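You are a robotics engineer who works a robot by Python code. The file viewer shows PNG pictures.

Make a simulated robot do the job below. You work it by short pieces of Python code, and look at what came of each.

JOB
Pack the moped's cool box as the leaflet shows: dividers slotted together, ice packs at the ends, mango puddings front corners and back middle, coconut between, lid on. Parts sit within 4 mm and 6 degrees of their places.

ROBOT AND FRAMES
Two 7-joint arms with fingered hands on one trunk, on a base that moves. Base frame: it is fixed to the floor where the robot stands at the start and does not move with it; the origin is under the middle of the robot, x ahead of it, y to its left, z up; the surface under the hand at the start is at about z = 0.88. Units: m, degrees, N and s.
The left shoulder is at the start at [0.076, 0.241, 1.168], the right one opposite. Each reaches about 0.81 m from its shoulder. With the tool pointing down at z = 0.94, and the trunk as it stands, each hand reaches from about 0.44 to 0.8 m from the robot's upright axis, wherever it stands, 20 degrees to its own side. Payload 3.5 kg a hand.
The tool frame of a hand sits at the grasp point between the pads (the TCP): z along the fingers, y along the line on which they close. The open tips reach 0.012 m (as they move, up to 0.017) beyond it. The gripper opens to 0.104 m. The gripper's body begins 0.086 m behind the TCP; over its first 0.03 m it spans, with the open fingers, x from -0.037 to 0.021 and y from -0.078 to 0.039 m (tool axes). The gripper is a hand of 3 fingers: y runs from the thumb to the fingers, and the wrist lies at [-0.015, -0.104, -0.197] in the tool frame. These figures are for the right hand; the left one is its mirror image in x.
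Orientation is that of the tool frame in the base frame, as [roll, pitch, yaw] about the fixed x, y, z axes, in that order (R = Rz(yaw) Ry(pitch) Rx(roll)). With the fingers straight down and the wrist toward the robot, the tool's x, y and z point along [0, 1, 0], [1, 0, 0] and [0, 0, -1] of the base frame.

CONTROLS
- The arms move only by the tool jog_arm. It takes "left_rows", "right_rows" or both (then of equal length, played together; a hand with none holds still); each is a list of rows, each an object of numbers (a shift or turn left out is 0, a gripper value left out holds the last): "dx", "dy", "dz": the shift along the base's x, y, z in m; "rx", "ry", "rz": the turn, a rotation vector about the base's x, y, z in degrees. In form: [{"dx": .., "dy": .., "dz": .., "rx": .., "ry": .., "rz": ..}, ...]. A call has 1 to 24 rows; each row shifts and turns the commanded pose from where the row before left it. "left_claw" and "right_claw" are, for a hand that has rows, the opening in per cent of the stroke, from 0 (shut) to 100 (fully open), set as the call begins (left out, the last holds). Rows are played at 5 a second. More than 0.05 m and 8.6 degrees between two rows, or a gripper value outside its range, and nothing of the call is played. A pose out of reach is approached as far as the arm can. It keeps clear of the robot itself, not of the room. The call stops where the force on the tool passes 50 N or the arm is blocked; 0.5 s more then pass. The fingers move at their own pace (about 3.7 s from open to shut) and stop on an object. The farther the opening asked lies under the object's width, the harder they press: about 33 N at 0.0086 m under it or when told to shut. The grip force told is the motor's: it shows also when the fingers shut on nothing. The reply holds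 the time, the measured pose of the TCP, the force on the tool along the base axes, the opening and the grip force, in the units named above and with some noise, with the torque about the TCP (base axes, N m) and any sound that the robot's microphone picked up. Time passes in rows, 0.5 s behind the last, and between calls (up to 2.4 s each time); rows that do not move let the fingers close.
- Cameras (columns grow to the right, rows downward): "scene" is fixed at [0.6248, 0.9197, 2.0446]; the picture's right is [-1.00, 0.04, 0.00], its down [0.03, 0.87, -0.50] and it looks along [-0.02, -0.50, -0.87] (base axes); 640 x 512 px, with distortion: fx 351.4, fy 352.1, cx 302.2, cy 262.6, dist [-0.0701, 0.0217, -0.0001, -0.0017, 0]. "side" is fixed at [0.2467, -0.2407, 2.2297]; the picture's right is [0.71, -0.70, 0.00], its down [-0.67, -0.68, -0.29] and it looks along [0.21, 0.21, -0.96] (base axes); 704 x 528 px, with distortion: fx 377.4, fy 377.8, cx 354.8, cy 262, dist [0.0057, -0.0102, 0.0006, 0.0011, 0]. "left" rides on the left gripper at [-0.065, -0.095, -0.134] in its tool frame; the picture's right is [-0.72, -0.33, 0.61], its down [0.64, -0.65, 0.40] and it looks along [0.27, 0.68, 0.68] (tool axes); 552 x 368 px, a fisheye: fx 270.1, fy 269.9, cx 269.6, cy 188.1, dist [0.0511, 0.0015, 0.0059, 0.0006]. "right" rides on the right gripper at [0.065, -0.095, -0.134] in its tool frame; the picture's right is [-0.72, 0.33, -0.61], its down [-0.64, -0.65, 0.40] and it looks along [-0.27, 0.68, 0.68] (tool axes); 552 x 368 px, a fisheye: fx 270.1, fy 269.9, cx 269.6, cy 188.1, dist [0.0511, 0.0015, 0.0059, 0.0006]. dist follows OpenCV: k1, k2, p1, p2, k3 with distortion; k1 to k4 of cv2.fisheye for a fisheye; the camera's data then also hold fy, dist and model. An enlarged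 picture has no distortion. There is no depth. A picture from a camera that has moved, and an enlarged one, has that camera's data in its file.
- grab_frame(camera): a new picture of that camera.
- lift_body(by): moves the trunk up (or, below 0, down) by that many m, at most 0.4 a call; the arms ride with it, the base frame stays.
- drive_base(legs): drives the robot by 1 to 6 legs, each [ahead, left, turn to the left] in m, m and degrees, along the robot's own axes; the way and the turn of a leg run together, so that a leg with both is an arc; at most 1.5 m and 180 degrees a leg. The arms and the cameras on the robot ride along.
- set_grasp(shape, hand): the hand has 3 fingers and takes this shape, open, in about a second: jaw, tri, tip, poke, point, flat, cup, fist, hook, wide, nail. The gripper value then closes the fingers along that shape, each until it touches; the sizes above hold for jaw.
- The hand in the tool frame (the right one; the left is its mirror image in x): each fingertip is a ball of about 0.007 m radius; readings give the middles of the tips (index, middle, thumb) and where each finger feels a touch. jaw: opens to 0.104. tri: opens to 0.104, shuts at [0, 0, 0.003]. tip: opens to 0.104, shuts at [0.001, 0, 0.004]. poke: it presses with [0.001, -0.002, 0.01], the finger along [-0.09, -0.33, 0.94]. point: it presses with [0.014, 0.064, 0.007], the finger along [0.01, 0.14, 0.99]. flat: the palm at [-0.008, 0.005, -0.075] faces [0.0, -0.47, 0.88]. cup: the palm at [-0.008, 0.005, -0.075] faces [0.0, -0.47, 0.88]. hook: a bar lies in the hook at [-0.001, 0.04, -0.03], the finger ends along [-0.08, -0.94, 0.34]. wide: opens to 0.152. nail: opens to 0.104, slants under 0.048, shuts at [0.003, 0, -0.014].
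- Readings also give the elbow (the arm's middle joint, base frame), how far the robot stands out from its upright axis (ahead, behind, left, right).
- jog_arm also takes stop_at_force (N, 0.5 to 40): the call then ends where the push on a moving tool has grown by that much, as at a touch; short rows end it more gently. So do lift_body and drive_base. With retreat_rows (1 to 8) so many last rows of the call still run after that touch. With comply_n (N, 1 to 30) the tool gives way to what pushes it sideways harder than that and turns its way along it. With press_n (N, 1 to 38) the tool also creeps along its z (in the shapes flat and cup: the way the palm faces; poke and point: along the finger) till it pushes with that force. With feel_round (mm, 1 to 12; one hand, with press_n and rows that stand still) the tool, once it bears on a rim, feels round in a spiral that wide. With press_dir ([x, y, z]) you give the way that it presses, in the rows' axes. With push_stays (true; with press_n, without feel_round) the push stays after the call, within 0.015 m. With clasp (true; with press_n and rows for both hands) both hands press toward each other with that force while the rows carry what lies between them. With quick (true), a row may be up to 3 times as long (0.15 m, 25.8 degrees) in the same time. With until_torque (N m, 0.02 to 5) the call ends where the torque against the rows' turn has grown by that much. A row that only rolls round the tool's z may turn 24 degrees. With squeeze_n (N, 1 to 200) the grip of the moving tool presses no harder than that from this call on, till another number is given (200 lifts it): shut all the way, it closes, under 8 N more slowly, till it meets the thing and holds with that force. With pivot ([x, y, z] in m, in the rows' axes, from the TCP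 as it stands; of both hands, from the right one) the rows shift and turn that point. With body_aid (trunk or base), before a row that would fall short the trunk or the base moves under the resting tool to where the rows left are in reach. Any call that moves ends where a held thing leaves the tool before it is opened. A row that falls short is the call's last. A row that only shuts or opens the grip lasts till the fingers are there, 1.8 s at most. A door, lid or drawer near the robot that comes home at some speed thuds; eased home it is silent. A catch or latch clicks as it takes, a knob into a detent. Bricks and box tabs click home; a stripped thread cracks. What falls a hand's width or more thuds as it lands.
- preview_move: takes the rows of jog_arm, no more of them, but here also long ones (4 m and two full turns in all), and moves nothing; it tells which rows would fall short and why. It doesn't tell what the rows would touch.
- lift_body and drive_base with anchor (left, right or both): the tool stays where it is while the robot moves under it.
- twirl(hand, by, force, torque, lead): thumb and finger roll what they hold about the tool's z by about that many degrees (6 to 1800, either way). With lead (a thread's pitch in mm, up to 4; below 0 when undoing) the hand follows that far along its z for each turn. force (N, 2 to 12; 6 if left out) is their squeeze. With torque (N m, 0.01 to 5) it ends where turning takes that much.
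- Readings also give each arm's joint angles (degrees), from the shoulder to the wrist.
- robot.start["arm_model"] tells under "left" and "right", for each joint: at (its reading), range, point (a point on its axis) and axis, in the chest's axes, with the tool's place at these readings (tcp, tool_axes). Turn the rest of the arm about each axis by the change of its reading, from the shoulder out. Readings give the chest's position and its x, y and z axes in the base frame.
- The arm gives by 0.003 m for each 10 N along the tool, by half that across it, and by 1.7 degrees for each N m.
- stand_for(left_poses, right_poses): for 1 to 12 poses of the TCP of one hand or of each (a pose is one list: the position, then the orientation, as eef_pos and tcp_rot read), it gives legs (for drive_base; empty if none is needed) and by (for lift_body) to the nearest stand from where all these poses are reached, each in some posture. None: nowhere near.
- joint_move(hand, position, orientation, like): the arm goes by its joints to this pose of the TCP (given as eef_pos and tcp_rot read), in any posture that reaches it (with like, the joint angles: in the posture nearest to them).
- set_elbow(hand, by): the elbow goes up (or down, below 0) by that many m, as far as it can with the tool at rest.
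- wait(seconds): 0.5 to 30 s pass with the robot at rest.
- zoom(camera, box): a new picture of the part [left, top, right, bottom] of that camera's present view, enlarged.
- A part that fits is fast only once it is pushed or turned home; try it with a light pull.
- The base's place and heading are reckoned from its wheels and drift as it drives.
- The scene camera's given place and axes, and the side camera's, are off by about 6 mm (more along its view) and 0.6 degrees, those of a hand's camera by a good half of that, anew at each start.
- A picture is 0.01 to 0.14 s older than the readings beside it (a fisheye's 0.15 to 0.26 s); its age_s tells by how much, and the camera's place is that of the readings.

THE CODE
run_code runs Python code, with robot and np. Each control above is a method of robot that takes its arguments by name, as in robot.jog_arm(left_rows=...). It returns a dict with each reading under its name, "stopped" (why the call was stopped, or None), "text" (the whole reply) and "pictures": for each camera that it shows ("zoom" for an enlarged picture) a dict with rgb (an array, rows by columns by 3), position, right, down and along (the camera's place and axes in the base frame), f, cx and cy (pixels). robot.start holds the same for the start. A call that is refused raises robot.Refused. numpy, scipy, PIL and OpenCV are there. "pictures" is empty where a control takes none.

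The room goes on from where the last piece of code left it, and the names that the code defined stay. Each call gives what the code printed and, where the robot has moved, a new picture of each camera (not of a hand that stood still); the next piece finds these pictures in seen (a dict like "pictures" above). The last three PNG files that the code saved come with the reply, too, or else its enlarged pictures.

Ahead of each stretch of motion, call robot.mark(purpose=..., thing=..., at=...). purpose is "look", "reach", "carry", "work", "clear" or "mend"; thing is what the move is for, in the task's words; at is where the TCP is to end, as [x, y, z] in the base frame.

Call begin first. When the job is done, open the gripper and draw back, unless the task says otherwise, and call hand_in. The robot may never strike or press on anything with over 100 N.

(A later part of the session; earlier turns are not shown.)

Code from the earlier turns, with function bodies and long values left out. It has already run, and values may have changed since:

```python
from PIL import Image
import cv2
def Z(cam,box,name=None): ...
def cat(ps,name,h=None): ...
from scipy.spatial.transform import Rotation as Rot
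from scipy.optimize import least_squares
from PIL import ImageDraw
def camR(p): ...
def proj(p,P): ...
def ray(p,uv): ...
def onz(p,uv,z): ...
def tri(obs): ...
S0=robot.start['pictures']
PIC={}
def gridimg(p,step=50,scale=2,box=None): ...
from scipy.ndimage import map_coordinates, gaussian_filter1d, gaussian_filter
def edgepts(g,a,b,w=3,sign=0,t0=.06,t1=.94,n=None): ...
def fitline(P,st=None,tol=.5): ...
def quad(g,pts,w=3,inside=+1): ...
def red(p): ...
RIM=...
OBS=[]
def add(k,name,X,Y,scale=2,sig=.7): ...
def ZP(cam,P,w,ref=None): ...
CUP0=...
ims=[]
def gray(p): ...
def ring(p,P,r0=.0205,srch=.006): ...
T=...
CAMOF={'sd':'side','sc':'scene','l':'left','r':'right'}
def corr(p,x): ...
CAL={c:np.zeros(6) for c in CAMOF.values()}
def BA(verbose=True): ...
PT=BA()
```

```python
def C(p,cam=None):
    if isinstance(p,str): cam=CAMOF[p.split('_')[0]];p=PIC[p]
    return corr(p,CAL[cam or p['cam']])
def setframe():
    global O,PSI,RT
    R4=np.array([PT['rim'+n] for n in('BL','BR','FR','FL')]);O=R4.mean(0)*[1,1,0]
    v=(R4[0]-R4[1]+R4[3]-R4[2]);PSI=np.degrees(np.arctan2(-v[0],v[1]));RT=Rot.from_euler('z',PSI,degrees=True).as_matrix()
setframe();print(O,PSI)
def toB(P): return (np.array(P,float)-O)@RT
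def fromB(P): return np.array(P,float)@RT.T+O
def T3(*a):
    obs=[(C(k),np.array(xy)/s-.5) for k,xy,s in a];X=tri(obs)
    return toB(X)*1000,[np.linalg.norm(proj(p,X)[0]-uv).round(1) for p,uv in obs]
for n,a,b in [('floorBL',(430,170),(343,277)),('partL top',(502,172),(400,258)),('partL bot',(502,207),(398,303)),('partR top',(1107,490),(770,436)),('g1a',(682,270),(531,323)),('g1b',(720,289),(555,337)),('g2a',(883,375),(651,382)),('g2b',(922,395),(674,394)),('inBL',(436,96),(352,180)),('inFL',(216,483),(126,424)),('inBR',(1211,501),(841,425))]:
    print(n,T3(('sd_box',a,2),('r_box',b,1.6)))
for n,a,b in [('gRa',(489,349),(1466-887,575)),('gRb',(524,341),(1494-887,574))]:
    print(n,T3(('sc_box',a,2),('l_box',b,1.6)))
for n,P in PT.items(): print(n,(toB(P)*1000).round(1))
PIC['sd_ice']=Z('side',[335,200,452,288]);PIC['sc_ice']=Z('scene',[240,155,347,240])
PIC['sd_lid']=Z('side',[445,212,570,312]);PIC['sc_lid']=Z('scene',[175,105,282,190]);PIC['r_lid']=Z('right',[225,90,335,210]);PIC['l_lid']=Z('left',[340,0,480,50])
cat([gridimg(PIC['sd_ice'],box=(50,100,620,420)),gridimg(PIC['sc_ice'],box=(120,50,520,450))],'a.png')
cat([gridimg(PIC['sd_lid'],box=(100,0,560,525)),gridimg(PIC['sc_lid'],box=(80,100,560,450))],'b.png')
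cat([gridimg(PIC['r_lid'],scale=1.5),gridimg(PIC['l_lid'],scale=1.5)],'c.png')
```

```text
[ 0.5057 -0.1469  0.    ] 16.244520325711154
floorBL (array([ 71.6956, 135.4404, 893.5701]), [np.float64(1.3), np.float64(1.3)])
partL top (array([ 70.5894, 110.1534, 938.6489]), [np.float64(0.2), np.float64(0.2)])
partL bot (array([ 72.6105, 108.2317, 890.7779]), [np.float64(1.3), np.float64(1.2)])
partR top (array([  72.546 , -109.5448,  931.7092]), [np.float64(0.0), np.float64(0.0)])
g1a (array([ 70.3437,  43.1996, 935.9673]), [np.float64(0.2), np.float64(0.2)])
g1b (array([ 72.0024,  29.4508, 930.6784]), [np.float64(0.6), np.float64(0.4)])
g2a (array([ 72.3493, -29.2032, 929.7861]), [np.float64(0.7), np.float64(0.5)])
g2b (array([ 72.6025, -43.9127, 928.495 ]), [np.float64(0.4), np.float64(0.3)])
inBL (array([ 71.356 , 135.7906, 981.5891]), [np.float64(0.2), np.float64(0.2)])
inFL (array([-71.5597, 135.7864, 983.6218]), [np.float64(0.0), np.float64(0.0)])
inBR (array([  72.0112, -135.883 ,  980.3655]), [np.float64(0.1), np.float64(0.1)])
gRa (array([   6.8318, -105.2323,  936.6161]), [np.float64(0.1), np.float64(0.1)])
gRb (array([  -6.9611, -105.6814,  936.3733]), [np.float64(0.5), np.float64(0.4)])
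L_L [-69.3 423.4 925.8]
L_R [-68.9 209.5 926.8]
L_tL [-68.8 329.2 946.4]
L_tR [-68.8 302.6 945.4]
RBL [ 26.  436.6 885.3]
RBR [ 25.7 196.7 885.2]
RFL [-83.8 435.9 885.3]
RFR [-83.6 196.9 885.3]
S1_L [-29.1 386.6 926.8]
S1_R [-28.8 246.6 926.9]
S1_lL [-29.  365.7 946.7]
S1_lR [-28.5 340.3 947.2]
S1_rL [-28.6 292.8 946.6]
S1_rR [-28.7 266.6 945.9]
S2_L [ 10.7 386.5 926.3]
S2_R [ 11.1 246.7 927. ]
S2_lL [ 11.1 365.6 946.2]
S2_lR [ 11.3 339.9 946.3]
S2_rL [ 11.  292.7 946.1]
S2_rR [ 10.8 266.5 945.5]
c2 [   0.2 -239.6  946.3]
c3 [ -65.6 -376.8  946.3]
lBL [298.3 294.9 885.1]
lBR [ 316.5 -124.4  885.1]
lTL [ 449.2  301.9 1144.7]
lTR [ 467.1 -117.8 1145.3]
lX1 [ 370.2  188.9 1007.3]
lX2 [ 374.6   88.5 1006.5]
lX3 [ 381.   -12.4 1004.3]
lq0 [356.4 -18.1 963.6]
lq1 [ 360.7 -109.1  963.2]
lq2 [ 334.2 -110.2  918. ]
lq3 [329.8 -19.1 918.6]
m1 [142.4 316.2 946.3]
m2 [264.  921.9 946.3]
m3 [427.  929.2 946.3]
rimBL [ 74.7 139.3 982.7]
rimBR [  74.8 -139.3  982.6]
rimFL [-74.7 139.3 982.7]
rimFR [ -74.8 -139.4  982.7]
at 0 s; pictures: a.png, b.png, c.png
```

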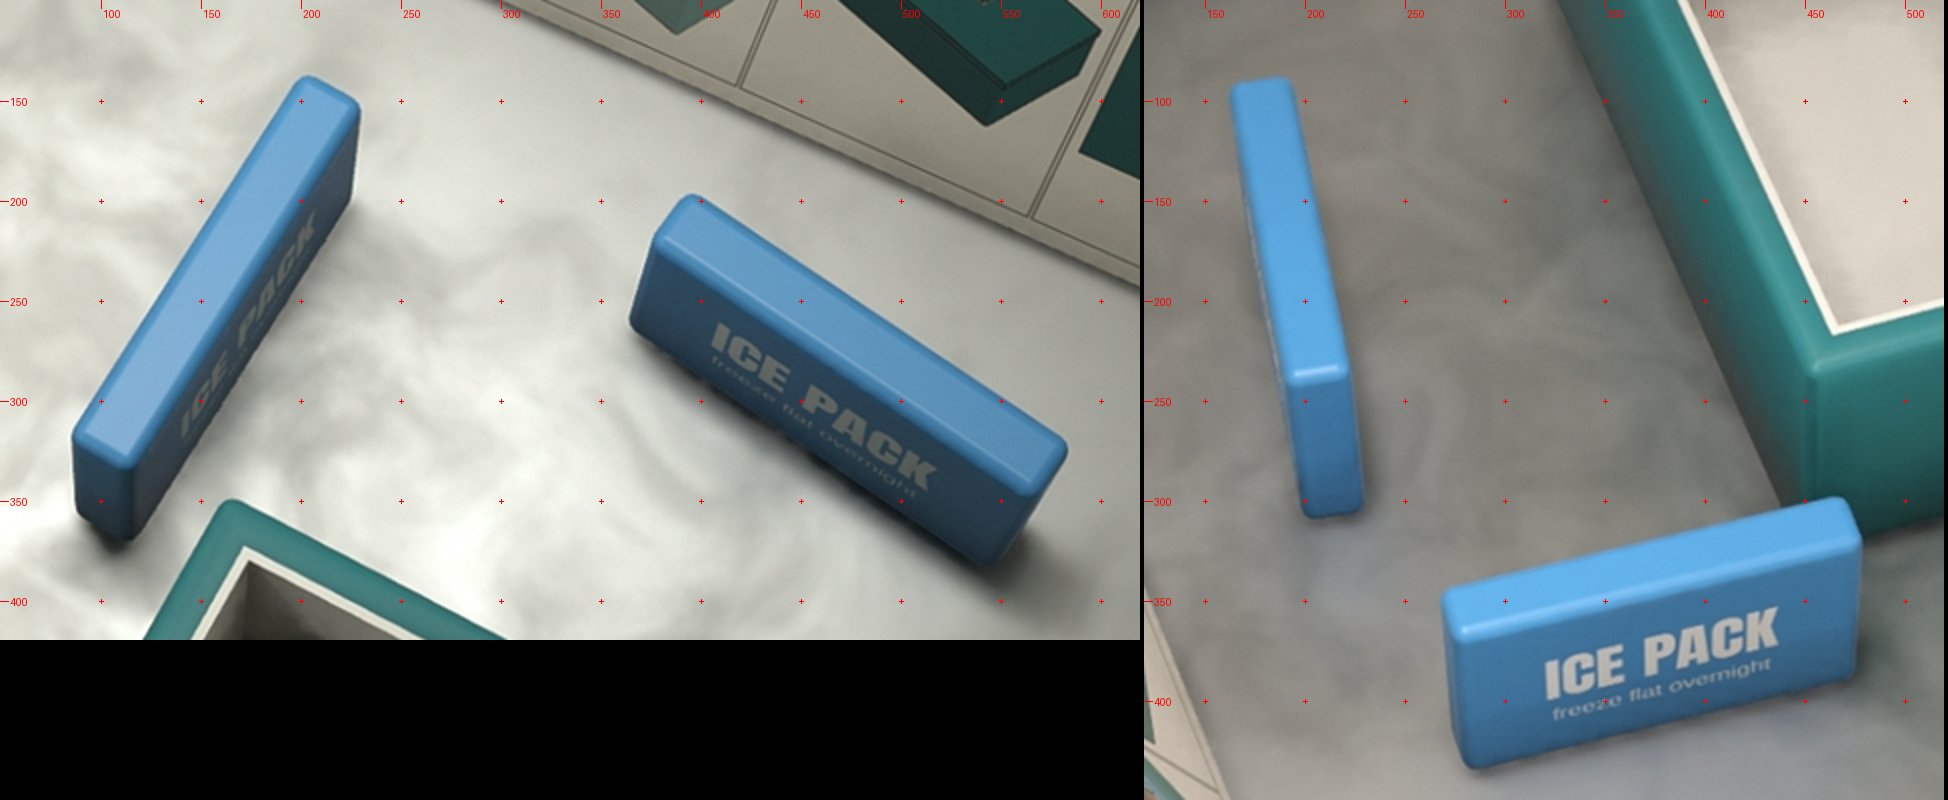

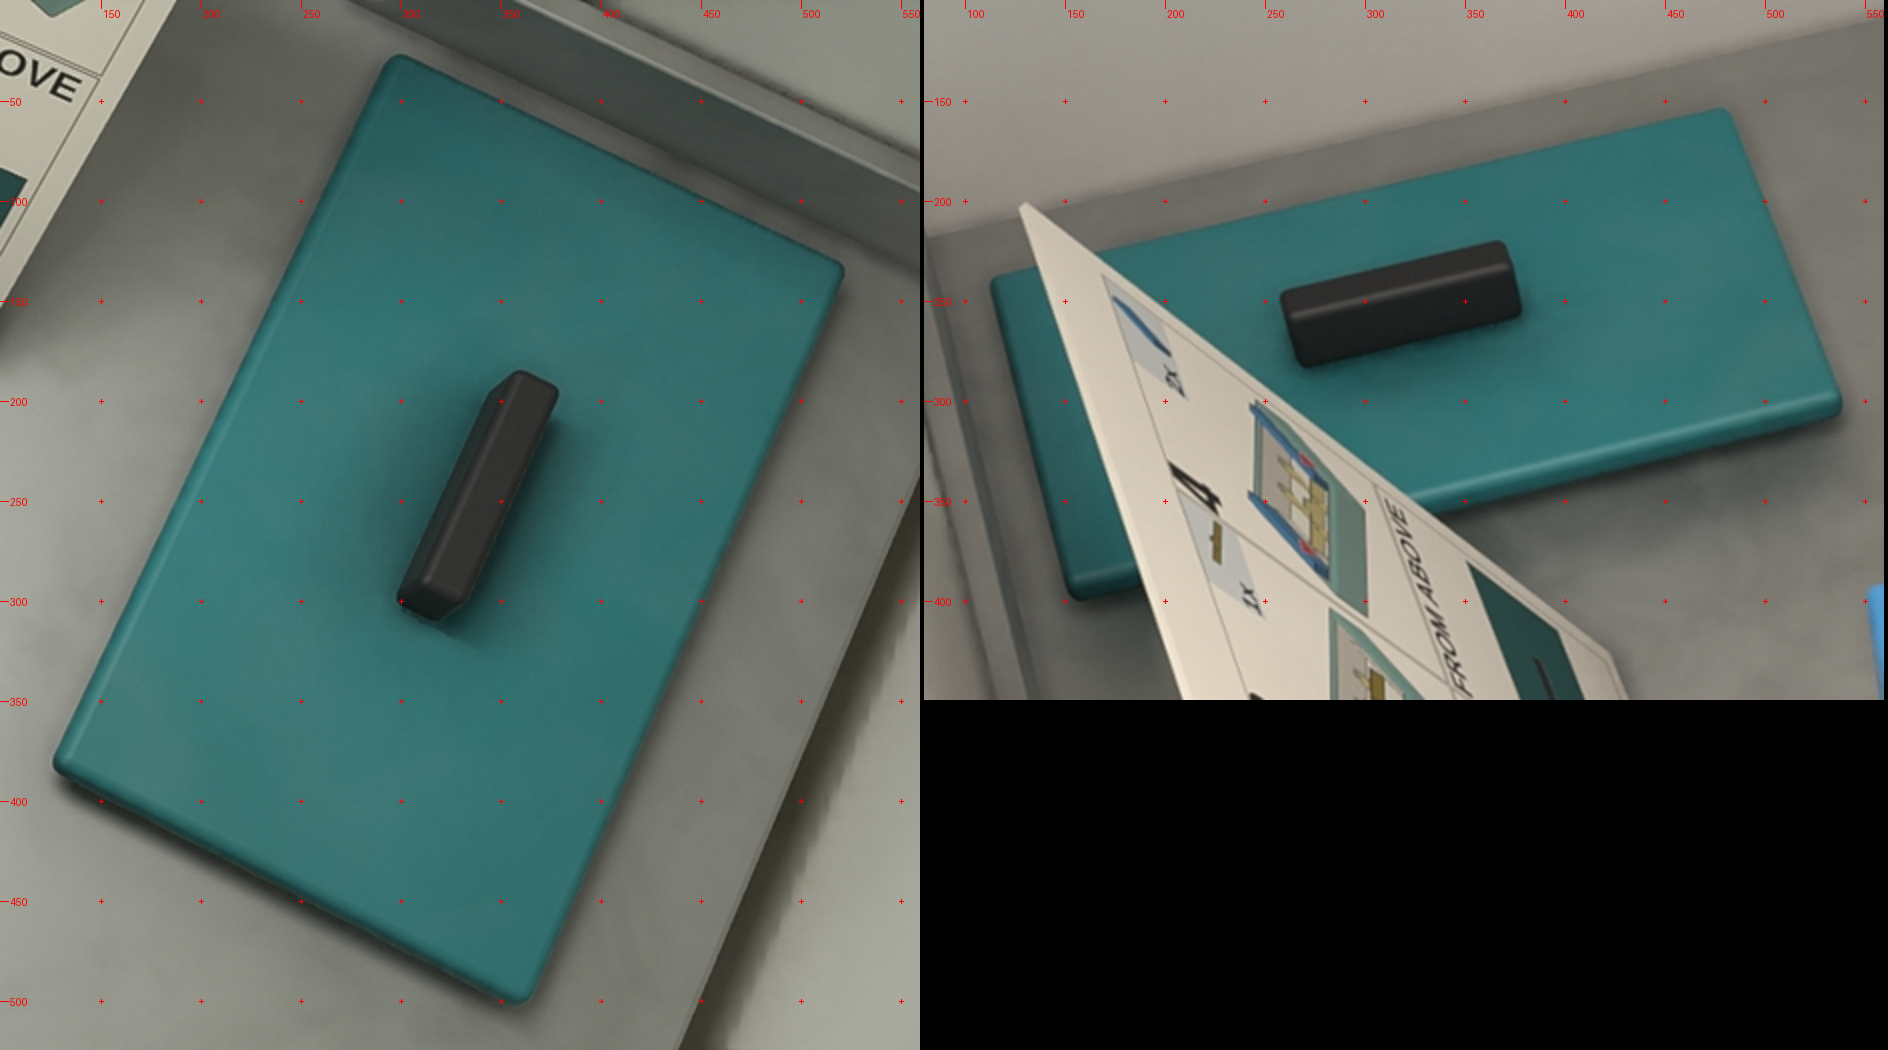

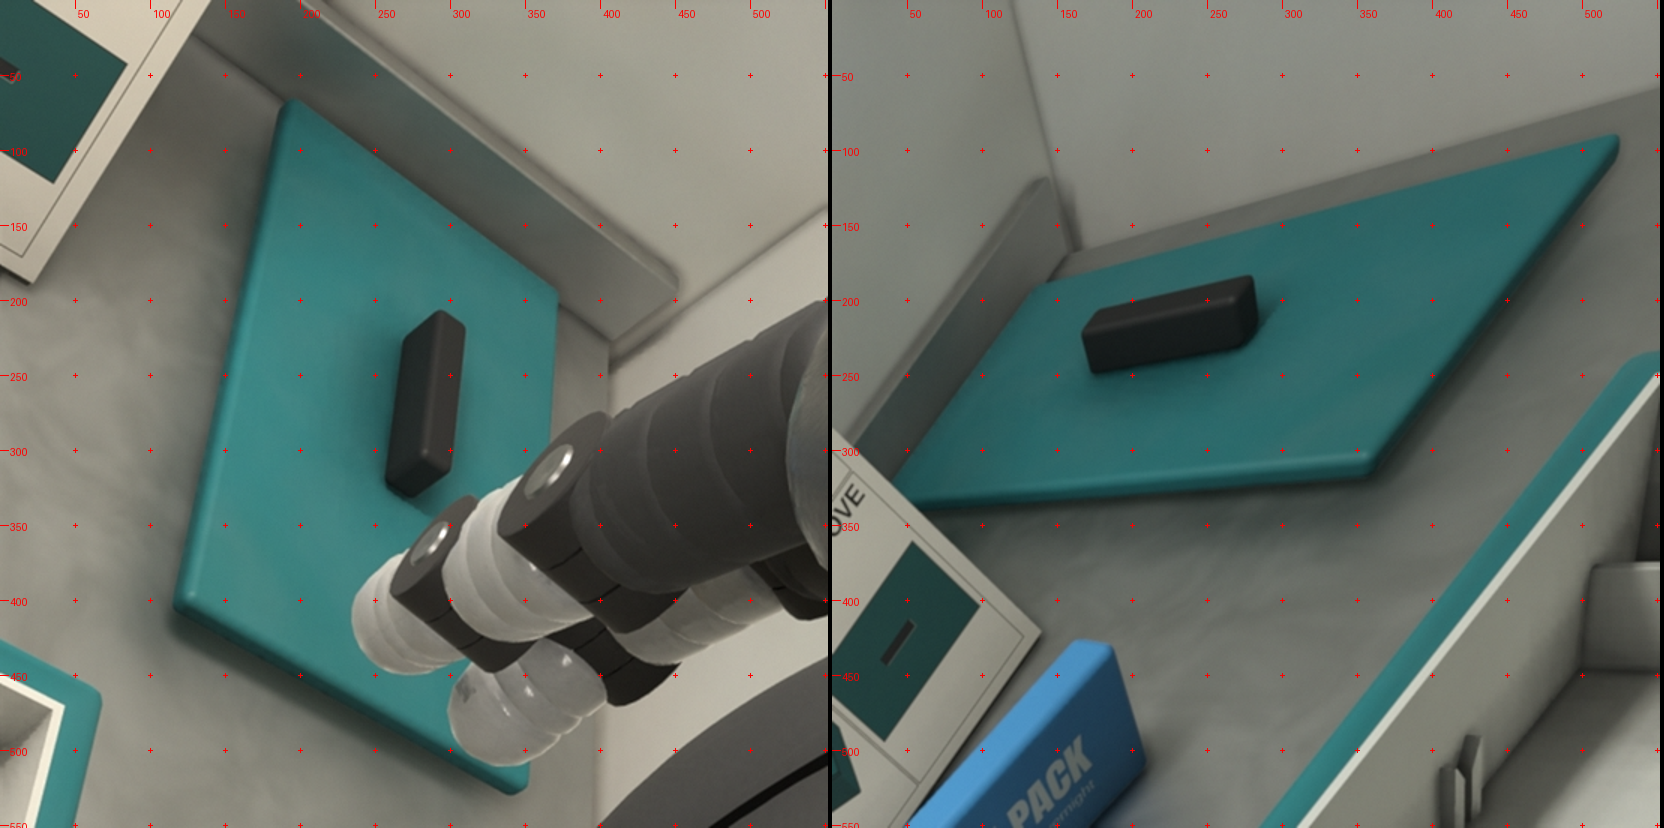

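```python
from scipy.spatial import ConvexHull
def fib(n):
    i=np.arange(n)+.5;ph=np.arccos(1-2*i/n);th=np.pi*(1+5**.5)*i;return np.c_[np.cos(th)*np.sin(ph),np.sin(th)*np.sin(ph),np.cos(ph)]
SPH=fib(60);SG=np.array([[a,b,c] for a in(-1,1) for b in(-1,1) for c in(-1,1)],float)
def rbox(c,R,dim,r):
    K=SG*(np.array(dim)/2-r);return (K[:,None]+SPH[None]*r).reshape(-1,3)@R.T+c
def Rz(a): return Rot.from_euler('z',a,degrees=True).as_matrix()
def hulld(uv,pts):
    E=ConvexHull(uv).equations;return (pts@E[:,:2].T+E[:,2]).max(1)
def contour(score,thr,seed,up=4):
    s=cv2.resize(score.astype(np.float32),None,fx=up,fy=up,interpolation=cv2.INTER_LINEAR)
    cs,_=cv2.findContours((s>thr).astype(np.uint8),cv2.RETR_EXTERNAL,cv2.CHAIN_APPROX_NONE)
    sd_=((seed[0]+.5)*up-.5,(seed[1]+.5)*up-.5)
    cs=[c for c in cs if len(c)>40*up]
    c=max(cs,key=lambda c:cv2.pointPolygonTest(c,(float(sd_[0]),float(sd_[1])),True))[:,0][::6]
    c=(c+.5)/up-.5;H,W=score.shape
    return c[(c[:,0]>1)&(c[:,1]>1)&(c[:,0]<W-2)&(c[:,1]<H-2)]
def blue(p): a=p['rgb'].astype(float);return (a[...,2]-a[...,1]*.6-a[...,0]*.4)/(a.mean(2)+15)
def teal(p): a=p['rgb'].astype(float);return (a[...,1]-a[...,0])/(a.mean(2)+10)
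def fitbox(views,x0,free,r):
    x0=np.array(x0,float)
    def mk(y):
        x=x0.copy();x[free]=y;return x
    def res(y):
        x=mk(y);P=rbox(fromB(x[:3]/1000),Rz(PSI+x[3]),x[4:7]/1000,r)
        return np.concatenate([hulld(proj(p,P),c) for p,c in views])
    y=x0[free]
    for fs in(5,1.5,.6): o=least_squares(res,y,loss='cauchy',f_scale=fs,diff_step=None,x_scale=1);y=o.x
    print('med',np.median(np.abs(o.fun)).round(2));return mk(y)
OBJ={}
for n,x0 in [('iceA',[150,178,915,-5,130,20,64]),('iceB',[192,0,915,85,130,20,64])]:
    V=[]
    for k in('sd_ice','sc_ice','l_leaf','r_leaf'):
        p=C(k);V.append((p,contour(blue(p),.17,proj(p,fromB(np.array(x0[:3])/1000))[0])))
    OBJ[n]=fitbox(V,x0,list(range(7)),.004);print(n,OBJ[n].round(1))
x0=[365,-300,900,-3,300,172,12];V=[]
for k in('sd_lid','sc_lid','r_lid','l_lid'):
    p=C(k);V.append((p,contour(teal(p),.3,proj(p,fromB(np.array(x0[:3])/1000))[0])))
OBJ['lid']=fitbox(V,x0,list(range(7)),.005);print(OBJ['lid'].round(1))
x0=np.r_[OBJ['lid'][:2],922,OBJ['lid'][3],80,16,25];V=[]
for k in('sd_lid','sc_lid','r_lid','l_lid'):
    p=C(k);u=proj(p,fromB(np.array(x0[:3])/1000))[0];s=-teal(p);yy,xx=np.mgrid[:s.shape[0],:s.shape[1]]
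    hd=hulld(proj(p,rbox(fromB(x0[:3]/1000),Rz(PSI+x0[3]),x0[4:7]/1000,.003)),np.c_[xx.ravel(),yy.ravel()]).reshape(s.shape);s[hd>12]=-1
    V.append((p,contour(s,-.42,u)))
OBJ['handle']=fitbox(V,x0,list(range(7)),.003);print(OBJ['handle'].round(1))
def overlay(p,lines,scale=2,box=None,col=(255,0,0)):
    im=p['rgb'];x0,y0,x1,y1=box if box else (0,0,im.shape[1],im.shape[0])
    I=np.array(Image.fromarray(im[y0:y1,x0:x1]).resize((int((x1-x0)*scale),int((y1-y0)*scale)),Image.BICUBIC))
    for L in lines:
        uv=((proj(p,L)-[x0,y0]+.5)*scale-.5)*16
        cv2.polylines(I,[uv.round().astype(np.int32)],False,col,1,cv2.LINE_AA,4)
    return I
def rect(u0,u1,v0,v1,z): return fromB(np.array([[u0,v0,z],[u1,v0,z],[u1,v1,z],[u0,v1,z],[u0,v0,z]])/1000)
ZF=.8915;ZG=.9365
def boxlines():
    L=[rect(-71.7,71.7,-136.2,136.2,982.7),rect(-71.7,71.7,-108.5,108.5,ZF*1000)]
    for s in(1,-1):
        L.append(rect(-71.7,71.7,s*108.5,s*111.5,ZG*1000))
        L.append(fromB(np.array([[0,s*102,ZG*1000],[0,s*102,ZF*1000]])/1000))
        for t in(1,-1): L.append(fromB(np.array([[t*65,s*36.5,ZG*1000],[t*65,s*36.5,ZF*1000]])/1000))
    return L
Image.fromarray(overlay(C('sd_box'),boxlines())).save('a.png');Image.fromarray(overlay(C('sc_box'),boxlines(),3,(130,50,500,410))).save('b.png');Image.fromarray(overlay(C('r_box'),boxlines(),3,(50,90,550,420))).save('c.png')
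```

```text
med 12.84
iceA [154.3 191.1 920.   -2.2 137.9  21.1  79.4]
med 0.27
iceB [225.8  11.9 919.4  82.5 137.5  22.3  79.1]
med 0.17
[ 352.  -297.   894.5    0.1  303.6  174.8   13.6]
med 0.27
[ 352.1 -297.1  916.1   -0.2   89.4   19.    26.2]
at 0 s; pictures: a.png, b.png, c.png
```

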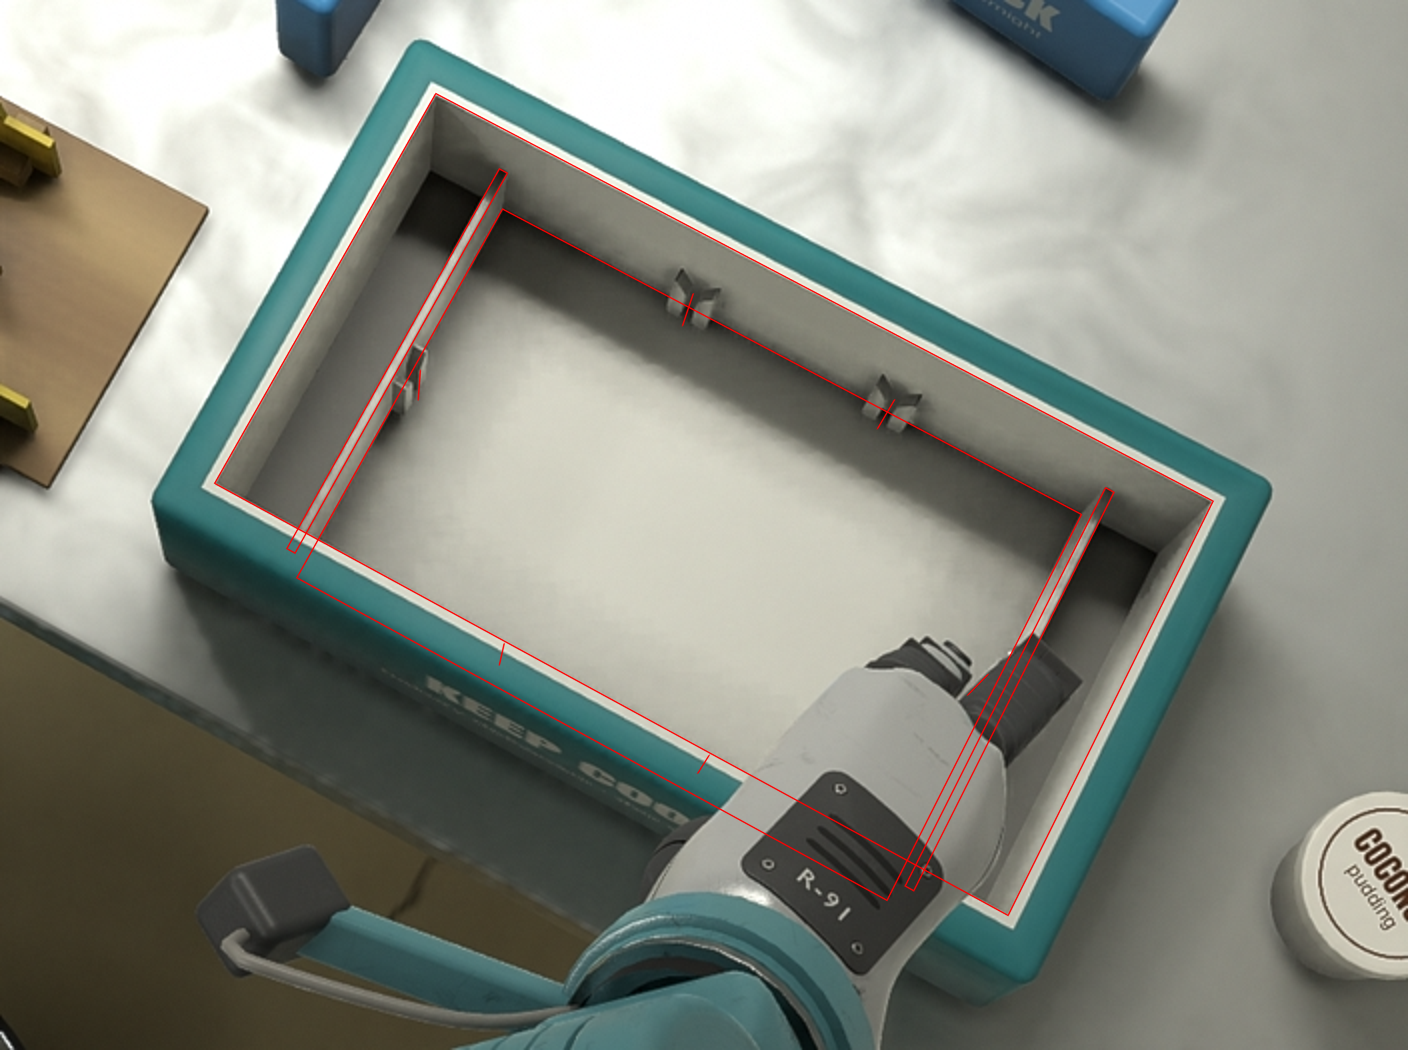

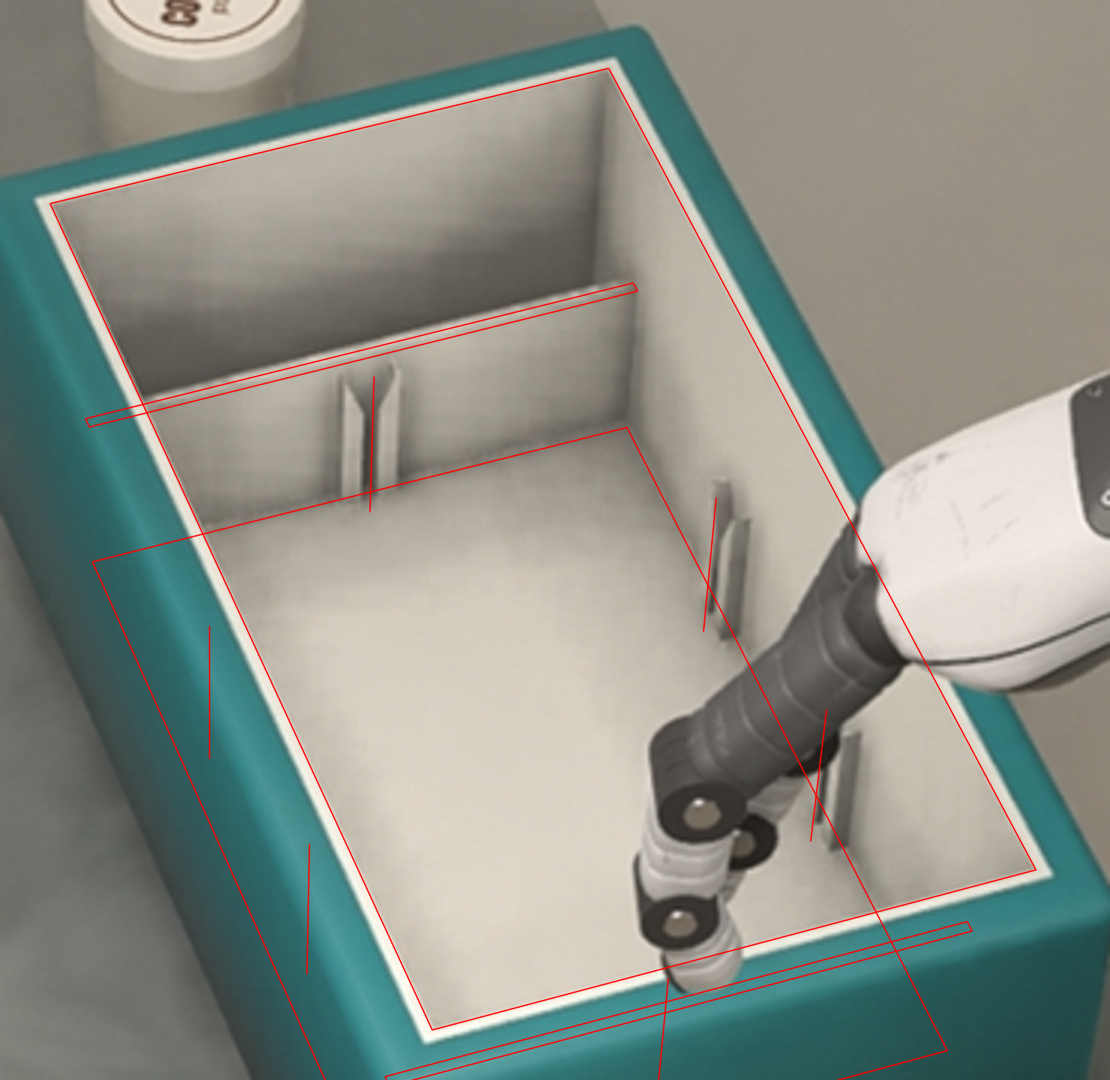

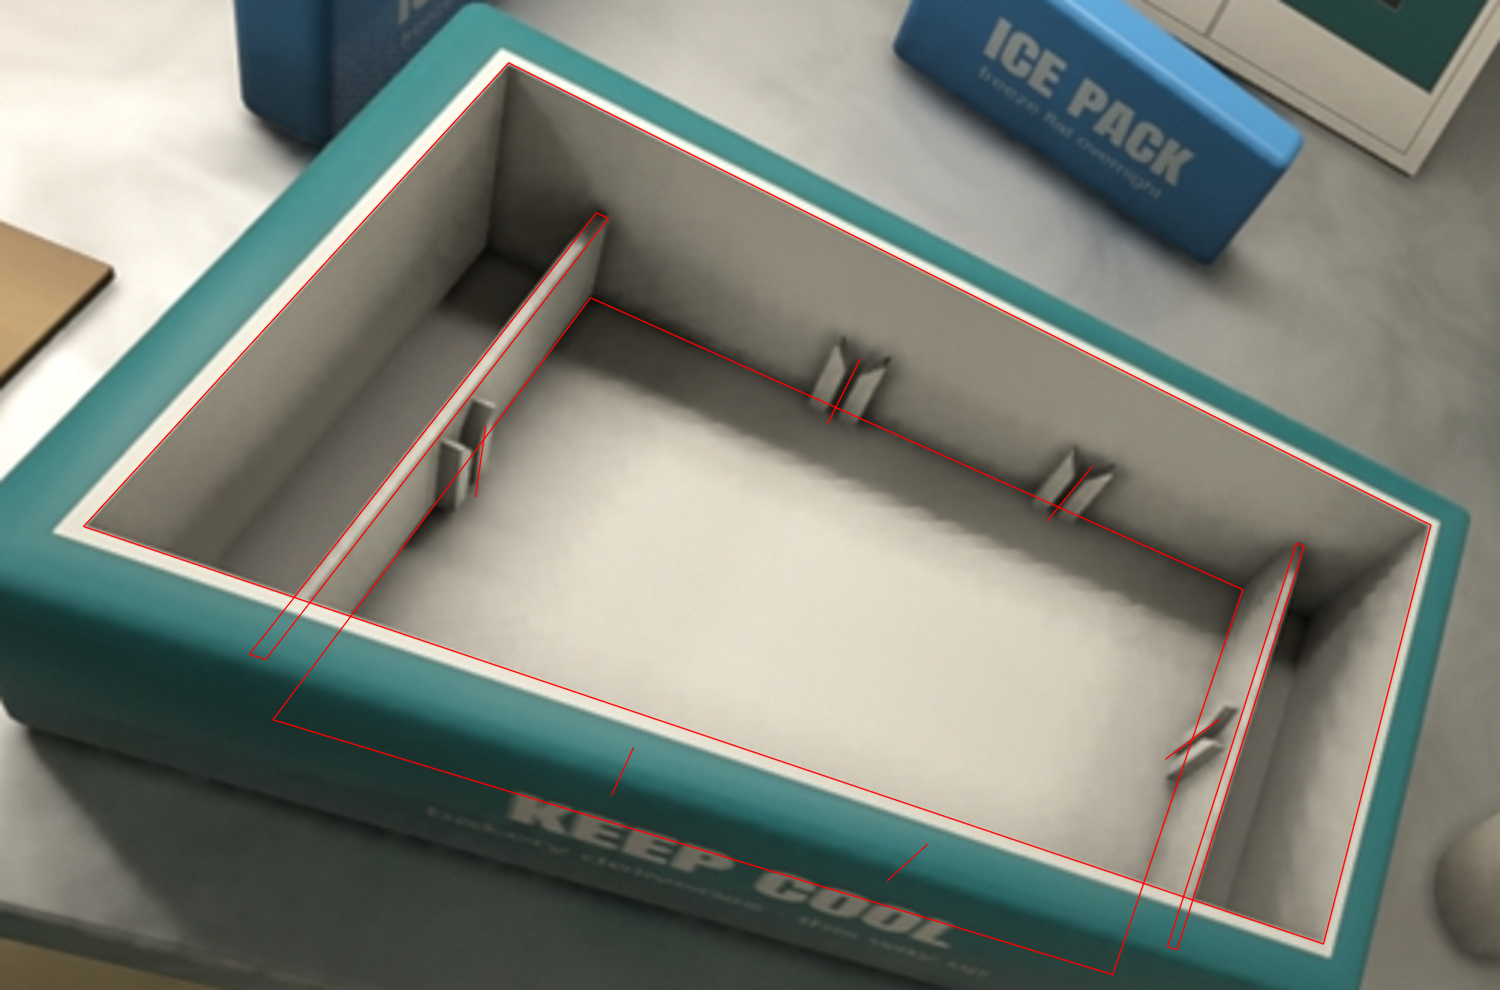

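```python
V=[]
for k in('sd_ice','sc_ice','l_leaf'):
    p=C(k);V.append((p,contour(blue(p),.17,proj(p,fromB(OBJ['iceA'][:3]/1000))[0])))
OBJ['iceA']=fitbox(V,OBJ['iceA'],list(range(7)),.004);print(OBJ['iceA'].round(1))
csd=C(S0['side'],'side');csc=C(S0['scene'],'scene')
print('table',toB(onz(csd,[(103,187),(490,397),(556,243),(196,72)],0.881)))
print('wall/floor',toB(onz(csc,[(545,146),(620,130),(515,152)],0.0)),toB(onz(csd,[(398,476),(418,526)],0.0)))
AM=robot.start['arm_model']
def fk(h,q,chest=None):
    m=AM[h];R=np.eye(3);t=np.zeros(3);pts=[]
    for i in range(7):
        a=np.array(m['axis'][i]);a=a/np.linalg.norm(a);p=np.array(m['point'][i]);pts.append(R@p+t)
        Ri=cv2.Rodrigues(a*np.radians(q[i]-m['at'][i]))[0];t=R@(p-Ri@p)+t;R=R@Ri
    P=R@np.array(m['tcp'])+t;A=R@np.array(m['tool_axes']).T;pts=np.array(pts)
    if chest is not None:
        cp,cR=chest;return cR@P+cp,cR@A,pts@cR.T+cp
    return P,A,pts
def chest(r): return np.array(r['chest position']),np.array(r['chest axes']).T
ST=robot.start
for h in('left','right'): print(fk(h,ST[h+'_joint angles'],chest(ST))[:2])
R0=np.array([[0,1,0],[1,0,0],[0,0,-1.]]).T
def ori(yawB,tx=0,ty=0): return Rz(PSI+yawB)@R0@Rot.from_euler('xy',[tx,ty],degrees=True).as_matrix()
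def rpy(R): return Rot.from_matrix(R).as_euler('xyz',degrees=True)
def pose(Pmm,yaw,tx=0,ty=0): return [float(a) for a in np.r_[fromB(np.array(Pmm)/1000),rpy(ori(yaw,tx,ty))]]
def SF(**k):
    r=robot.stand_for(**k);return r['text']
print(SF(left_poses=[pose([11,280,938],0),pose([-29,280,938],0),pose([-69,316,938],0),pose([-69,316,1050],0),pose([-37,36,945],-90),pose([-37,-36,945],-90),pose([-37,-36,1050],-90),pose([0,0,945],0),pose([154,191,950],-90),pose([0,124,1070],-90)]))
print('lid R',SF(right_poses=[pose([352,-297,918],-90)]))
print('lid L',SF(left_poses=[pose([352,-297,918],-90)]))
print('m3 L',SF(left_poses=[pose([427,929,943],0)]))
print('m3 R',SF(right_poses=[pose([427,929,943],0)]))
print('back L',SF(left_poses=[pose([37,0,955],-135),pose([37,73,955],-135),pose([37,73,1060],-135)]))
print('back R',SF(right_poses=[pose([37,-73,955],135),pose([37,-73,1060],135)]))
```

```text
med 8.12
[154.1 191.2 920.1  -2.2 138.2  21.1  79.3]
table [[-0.1206  1.2113  0.881 ]
 [-0.107  -0.4445  0.881 ]
 [ 0.5204 -0.4485  0.881 ]
 [ 0.5192  1.219   0.881 ]]
wall/floor [[-2.2471 -0.5101  0.    ]
 [-3.0551 -0.4702  0.    ]
 [-1.9473 -0.5285  0.    ]] [[-0.5958 -0.4519  0.    ]
 [-0.7488 -0.6431  0.    ]]
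(array([0.4436, 0.1366, 1.17  ]), array([[-0.    ,  1.    , -0.0014],
       [ 1.    ,  0.    ,  0.0008],
       [ 0.0008, -0.0014, -1.    ]]))
(array([ 0.4056, -0.24  ,  1.2332]), array([[ 0.0001,  1.    , -0.0011],
       [ 1.    , -0.0001, -0.0003],
       [-0.0002, -0.0011, -1.    ]]))
legs: [[0.075, -0.3, 0.0]]
by: -0.2
lid R legs: [[0.225, -0.075, 0.0], [0.0, 0.0, 60.0]]
by: 0.1
lid L legs: [[0.225, -0.225, 0.0], [0.0, 0.0, -60.0]]
by: 0.0
m3 L legs: [[0.15, 0.3, 0.0], [0.0, 0.0, -15.0]]
by: 0.1
m3 R legs: [[0.0, 0.525, 0.0], [0.0, 0.0, 60.0]]
by: 0.0
back L legs: [[0.15, -0.075, 0.0]]
by: 0.0
back R legs: [[0.15, 0.0, 0.0]]
by: 0.0
at 0 s; pictures: scene, side
```

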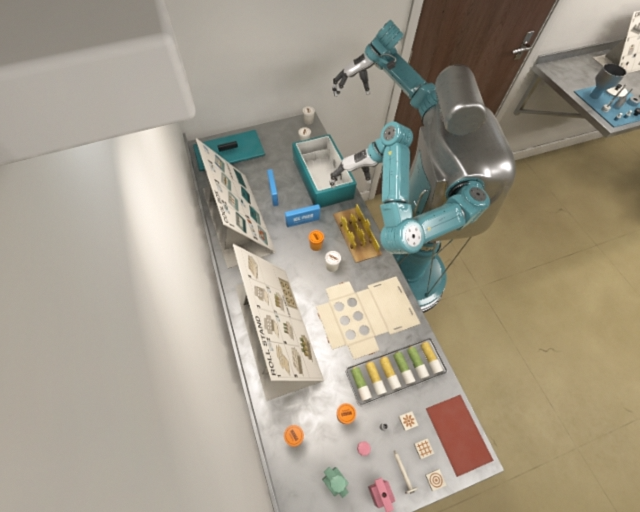

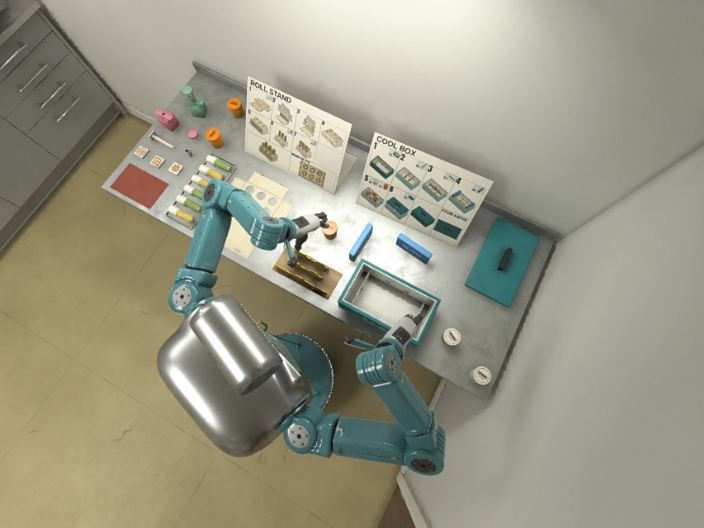

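```python
p1=Z('scene',[350,120,540,330]);p2=Z('side',[140,270,370,470]);cat([p1,p2],'a.png')
PIC['sc_rh']=ZP('scene',np.array(ST['right_eef_pos'])+[-.02,0,.06],80,S0['scene']);PIC['sc_lh']=ZP('scene',np.array(ST['left_eef_pos'])+[-.02,0,.06],80,S0['scene'])
def toolT(r,h): return np.array(r[h+'_eef_pos']),Rot.from_euler('xyz',r[h+'_tcp_rot'],degrees=True).as_matrix()
def ortho(p,c,ex,ey,xr,yr,res=.00025,grid=10):
    xs=np.arange(xr[0],xr[1],res*1000)/1000;ys=np.arange(yr[0],yr[1],res*1000)/1000
    X,Y=np.meshgrid(xs,ys);P=np.array(c)+X.reshape(-1,1)*ex+Y.reshape(-1,1)*ey
    uv=proj(p,P).astype(np.float32).reshape(*X.shape,2)
    I=Image.fromarray(cv2.remap(p['rgb'],uv[...,0],uv[...,1],cv2.INTER_CUBIC));d=ImageDraw.Draw(I)
    if grid:
        for gx in np.arange(np.ceil(xr[0]/grid)*grid,xr[1],grid):
            a=(gx-xr[0])/res/1000;d.text((a-6,0),'%d'%gx,fill=(255,0,0))
            for gy in np.arange(np.ceil(yr[0]/grid)*grid,yr[1],grid):
                b=(gy-yr[0])/res/1000;d.line([(a-2,b),(a+2,b)],fill=(255,0,0));d.line([(a,b-2),(a,b+2)],fill=(255,0,0))
        for gy in np.arange(np.ceil(yr[0]/grid)*grid,yr[1],grid): d.text((0,(gy-yr[0])/res/1000-5),'%d'%gy,fill=(255,0,0))
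    return np.array(I)
P,R=toolT(ST,'right');a=ortho(C('sc_rh'),P+R[:,0]*.014,-R[:,1],R[:,2],(-90,130),(-140,30))
P,R=toolT(ST,'left');b=ortho(C('sc_lh'),P+R[:,0]*.018,-R[:,1],R[:,2],(-90,130),(-140,30))
cat([a,b],'b.png')
def ik_all(h,P,R,ch,n=48):
    m=AM[h];cp,cR=ch;P=cR.T@(np.array(P)-cp);R=cR.T@R
    pt=np.array(m['point']);ax=np.array(m['axis']);ax/=np.linalg.norm(ax,axis=1)[:,None];A0=np.array(m['tool_axes']).T;at=np.array(m['at']);rg=np.array(m['range'])
    Rt=R@A0.T;W=P+Rt@(pt[5]-m['tcp']);S=pt[1];d=np.linalg.norm(W-S)
    q4=np.linspace(15,160,146);Ws=pt[3]+Rot.from_rotvec(np.radians(q4-at[3])[:,None]*ax[3]).apply(pt[5]-pt[3]);ds=np.linalg.norm(Ws-S,axis=1)
    if d>ds.max() or d<ds.min(): return []
    i0=ds.argmax();a4=np.interp(-d,-ds[i0:],q4[i0:]);R4=Rot.from_rotvec(np.radians(a4-at[3])*ax[3]);w=pt[3]+R4.apply(pt[5]-pt[3])-S
    Ra=Rot.align_vectors([W-S],[w])[0];Rs=(Rot.from_rotvec(np.linspace(-np.pi,np.pi,n,endpoint=False)[:,None]*(W-S)/d)*Ra).as_matrix()
    def dec(M,a,b,c):
        t=np.einsum('i,nij,j->n',a,M,c);k=(a@b)*(b@c);A=a@c-k;B=a@np.cross(b,c);r=np.hypot(A,B);o=[]
        for s in(1,-1):
            t2=np.arctan2(B,A)+s*np.arccos(np.clip((t-k)/r,-1,1));R2=Rot.from_rotvec(t2[:,None]*b)
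            def ang(w,u,v):
                u=u-np.outer(u@w,w);v=v-np.outer(v@w,w);return np.arctan2(np.cross(u,v)@w,(u*v).sum(1))
            t1=ang(a,R2.apply(c),M@c);t3=-ang(c,R2.inv().apply(a),np.einsum('nji,j->ni',M,a));o.append(np.degrees(np.c_[t1,t2,t3]))
        return o
    Mw=np.einsum('nji,jk->nik',Rs@R4.as_matrix(),Rt);E=(Rs@(pt[3]-S)+S)@cR.T+cp;out=[]
    for s in dec(Rs,*ax[:3]):
        for wv in dec(Mw,*ax[4:]):
            q=np.c_[s+at[:3],np.full(n,a4),wv+at[4:]];q=(q+180)%360-180;mg=np.minimum(q-rg[:,0],rg[:,1]-q).min(1)
            out+=[(mg[i],q[i],E[i]) for i in range(n)]
    return sorted(out,key=lambda o:-o[0])
def chestat(u,v,hd,dz=0):
    Rb=Rz(PSI+hd);cp,cR=chest(ST);return fromB([u/1000,v/1000,0])+Rb@(cp+[0,0,dz]),Rb@cR
def best(h,Pmm,yaw,ch,tx=0,ty=0):
    o=[x for x in ik_all(h,fromB(np.array(Pmm)/1000),ori(yaw,tx,ty),ch,72) if x[1][5]<0 and x[1][1]<90]
    return o[0] if o else (-99,np.zeros(7),np.zeros(3))
print(toB([0,0,0]))
ch=chest(ST)
for h,P,y in [('left',[11,280,938],0),('left',[11,353,938],0),('left',[-29,280,938],0),('left',[-69,316,938],0),('left',[-69,316,1050],0),('left',[-37,36,945],-90),('left',[-37,-36,945],-90),('left',[37,-36,1050],-90),('left',[0,0,945],0),('right',[-69,316,938],0),('right',[-69,316,1050],0),('right',[0,0,945],0),('right',[0,0,1050],0),('right',[-37,36,945],90),('right',[37,-36,945],90),('left',[154,191,950],-90),('left',[0,124,1070],-90),('right',[226,12,950],-7),('right',[0,-124,1070],90)]:
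    m,q,E=best(h,P,y,ch);print(h,P,y,round(m),q.round(),toB(E).round(2))
```

```text
[-0.4444  0.2826  0.    ]
left [11, 280, 938] 0 13 [  97.   35.  -96.  131.   50. -100.  112.] [-0.01  0.56  1.16]
left [11, 353, 938] 0 3 [  67.   47.  -64.  141.   38. -111.   90.] [-0.06  0.64  1.06]
left [-29, 280, 938] 0 6 [  95.   31.  -94.  138.   51. -108.  118.] [-0.01  0.54  1.15]
left [-69, 316, 938] 0 -5 [   8.  -25.  -29.  149.  -51. -114.   -0.] [-0.33  0.35  0.9 ]
left [-69, 316, 1050] 0 -3 [ 111.   34.  -78.  147.   80. -114.  123.] [-0.01  0.56  1.23]
left [-37, 36, 945] -90 31 [ 95.   8. -90.  89.  80. -53.  10.] [-0.01  0.42  1.15]
left [-37, -36, 945] -90 16 [ 96.  -7. -92.  69.  86. -51.   3.] [-0.04  0.35  1.15]
left [37, -36, 1050] -90 10 [108. -13. -88.  43. 108. -61. -20.] [-0.06  0.32  1.21]
left [0, 0, 945] 0 3 [ 95. -20. -90.  65.  49. -96. 100.] [-0.08  0.29  1.15]
right [-69, 316, 938] 0 14 [  91.   -9.  -91.  110.   46. -100.   99.] [-0.14  0.02  1.13]
right [-69, 316, 1050] 0 15 [124.  -8. -91. 108.  75. -86. 103.] [-0.16  0.02  1.29]
right [0, 0, 945] 0 24 [ 120.   44. -120.  120.   57.  -53.   75.] [-0.28 -0.21  1.24]
right [0, 0, 1050] 0 26 [ 136.   44. -118.  118.   79.  -56.   63.] [-0.3  -0.21  1.3 ]
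right [-37, 36, 945] 90 46 [ 94.  43. -88.  96. 118. -68. -60.] [-0.26 -0.21  1.15]
right [37, -36, 945] 90 36 [ 96.  34. -90.  65. 125. -79. -80.] [-0.22 -0.18  1.15]
left [154, 191, 950] -90 49 [ 95.  26. -87.  68. 108. -59. -38.] [-0.    0.52  1.15]
left [0, 124, 1070] -90 47 [115.  24. -92.  97. 105. -56.   0.] [-0.01  0.51  1.25]
right [226, 12, 950] -7 30 [ 97.   7. -91.  43.  70. -56.  34.] [-0.15 -0.06  1.16]
right [0, -124, 1070] 90 21 [ 117.   41. -104.   59.  139.  -94.  -86.] [-0.26 -0.2   1.24]
at 0 s; pictures: a.png, b.png
```

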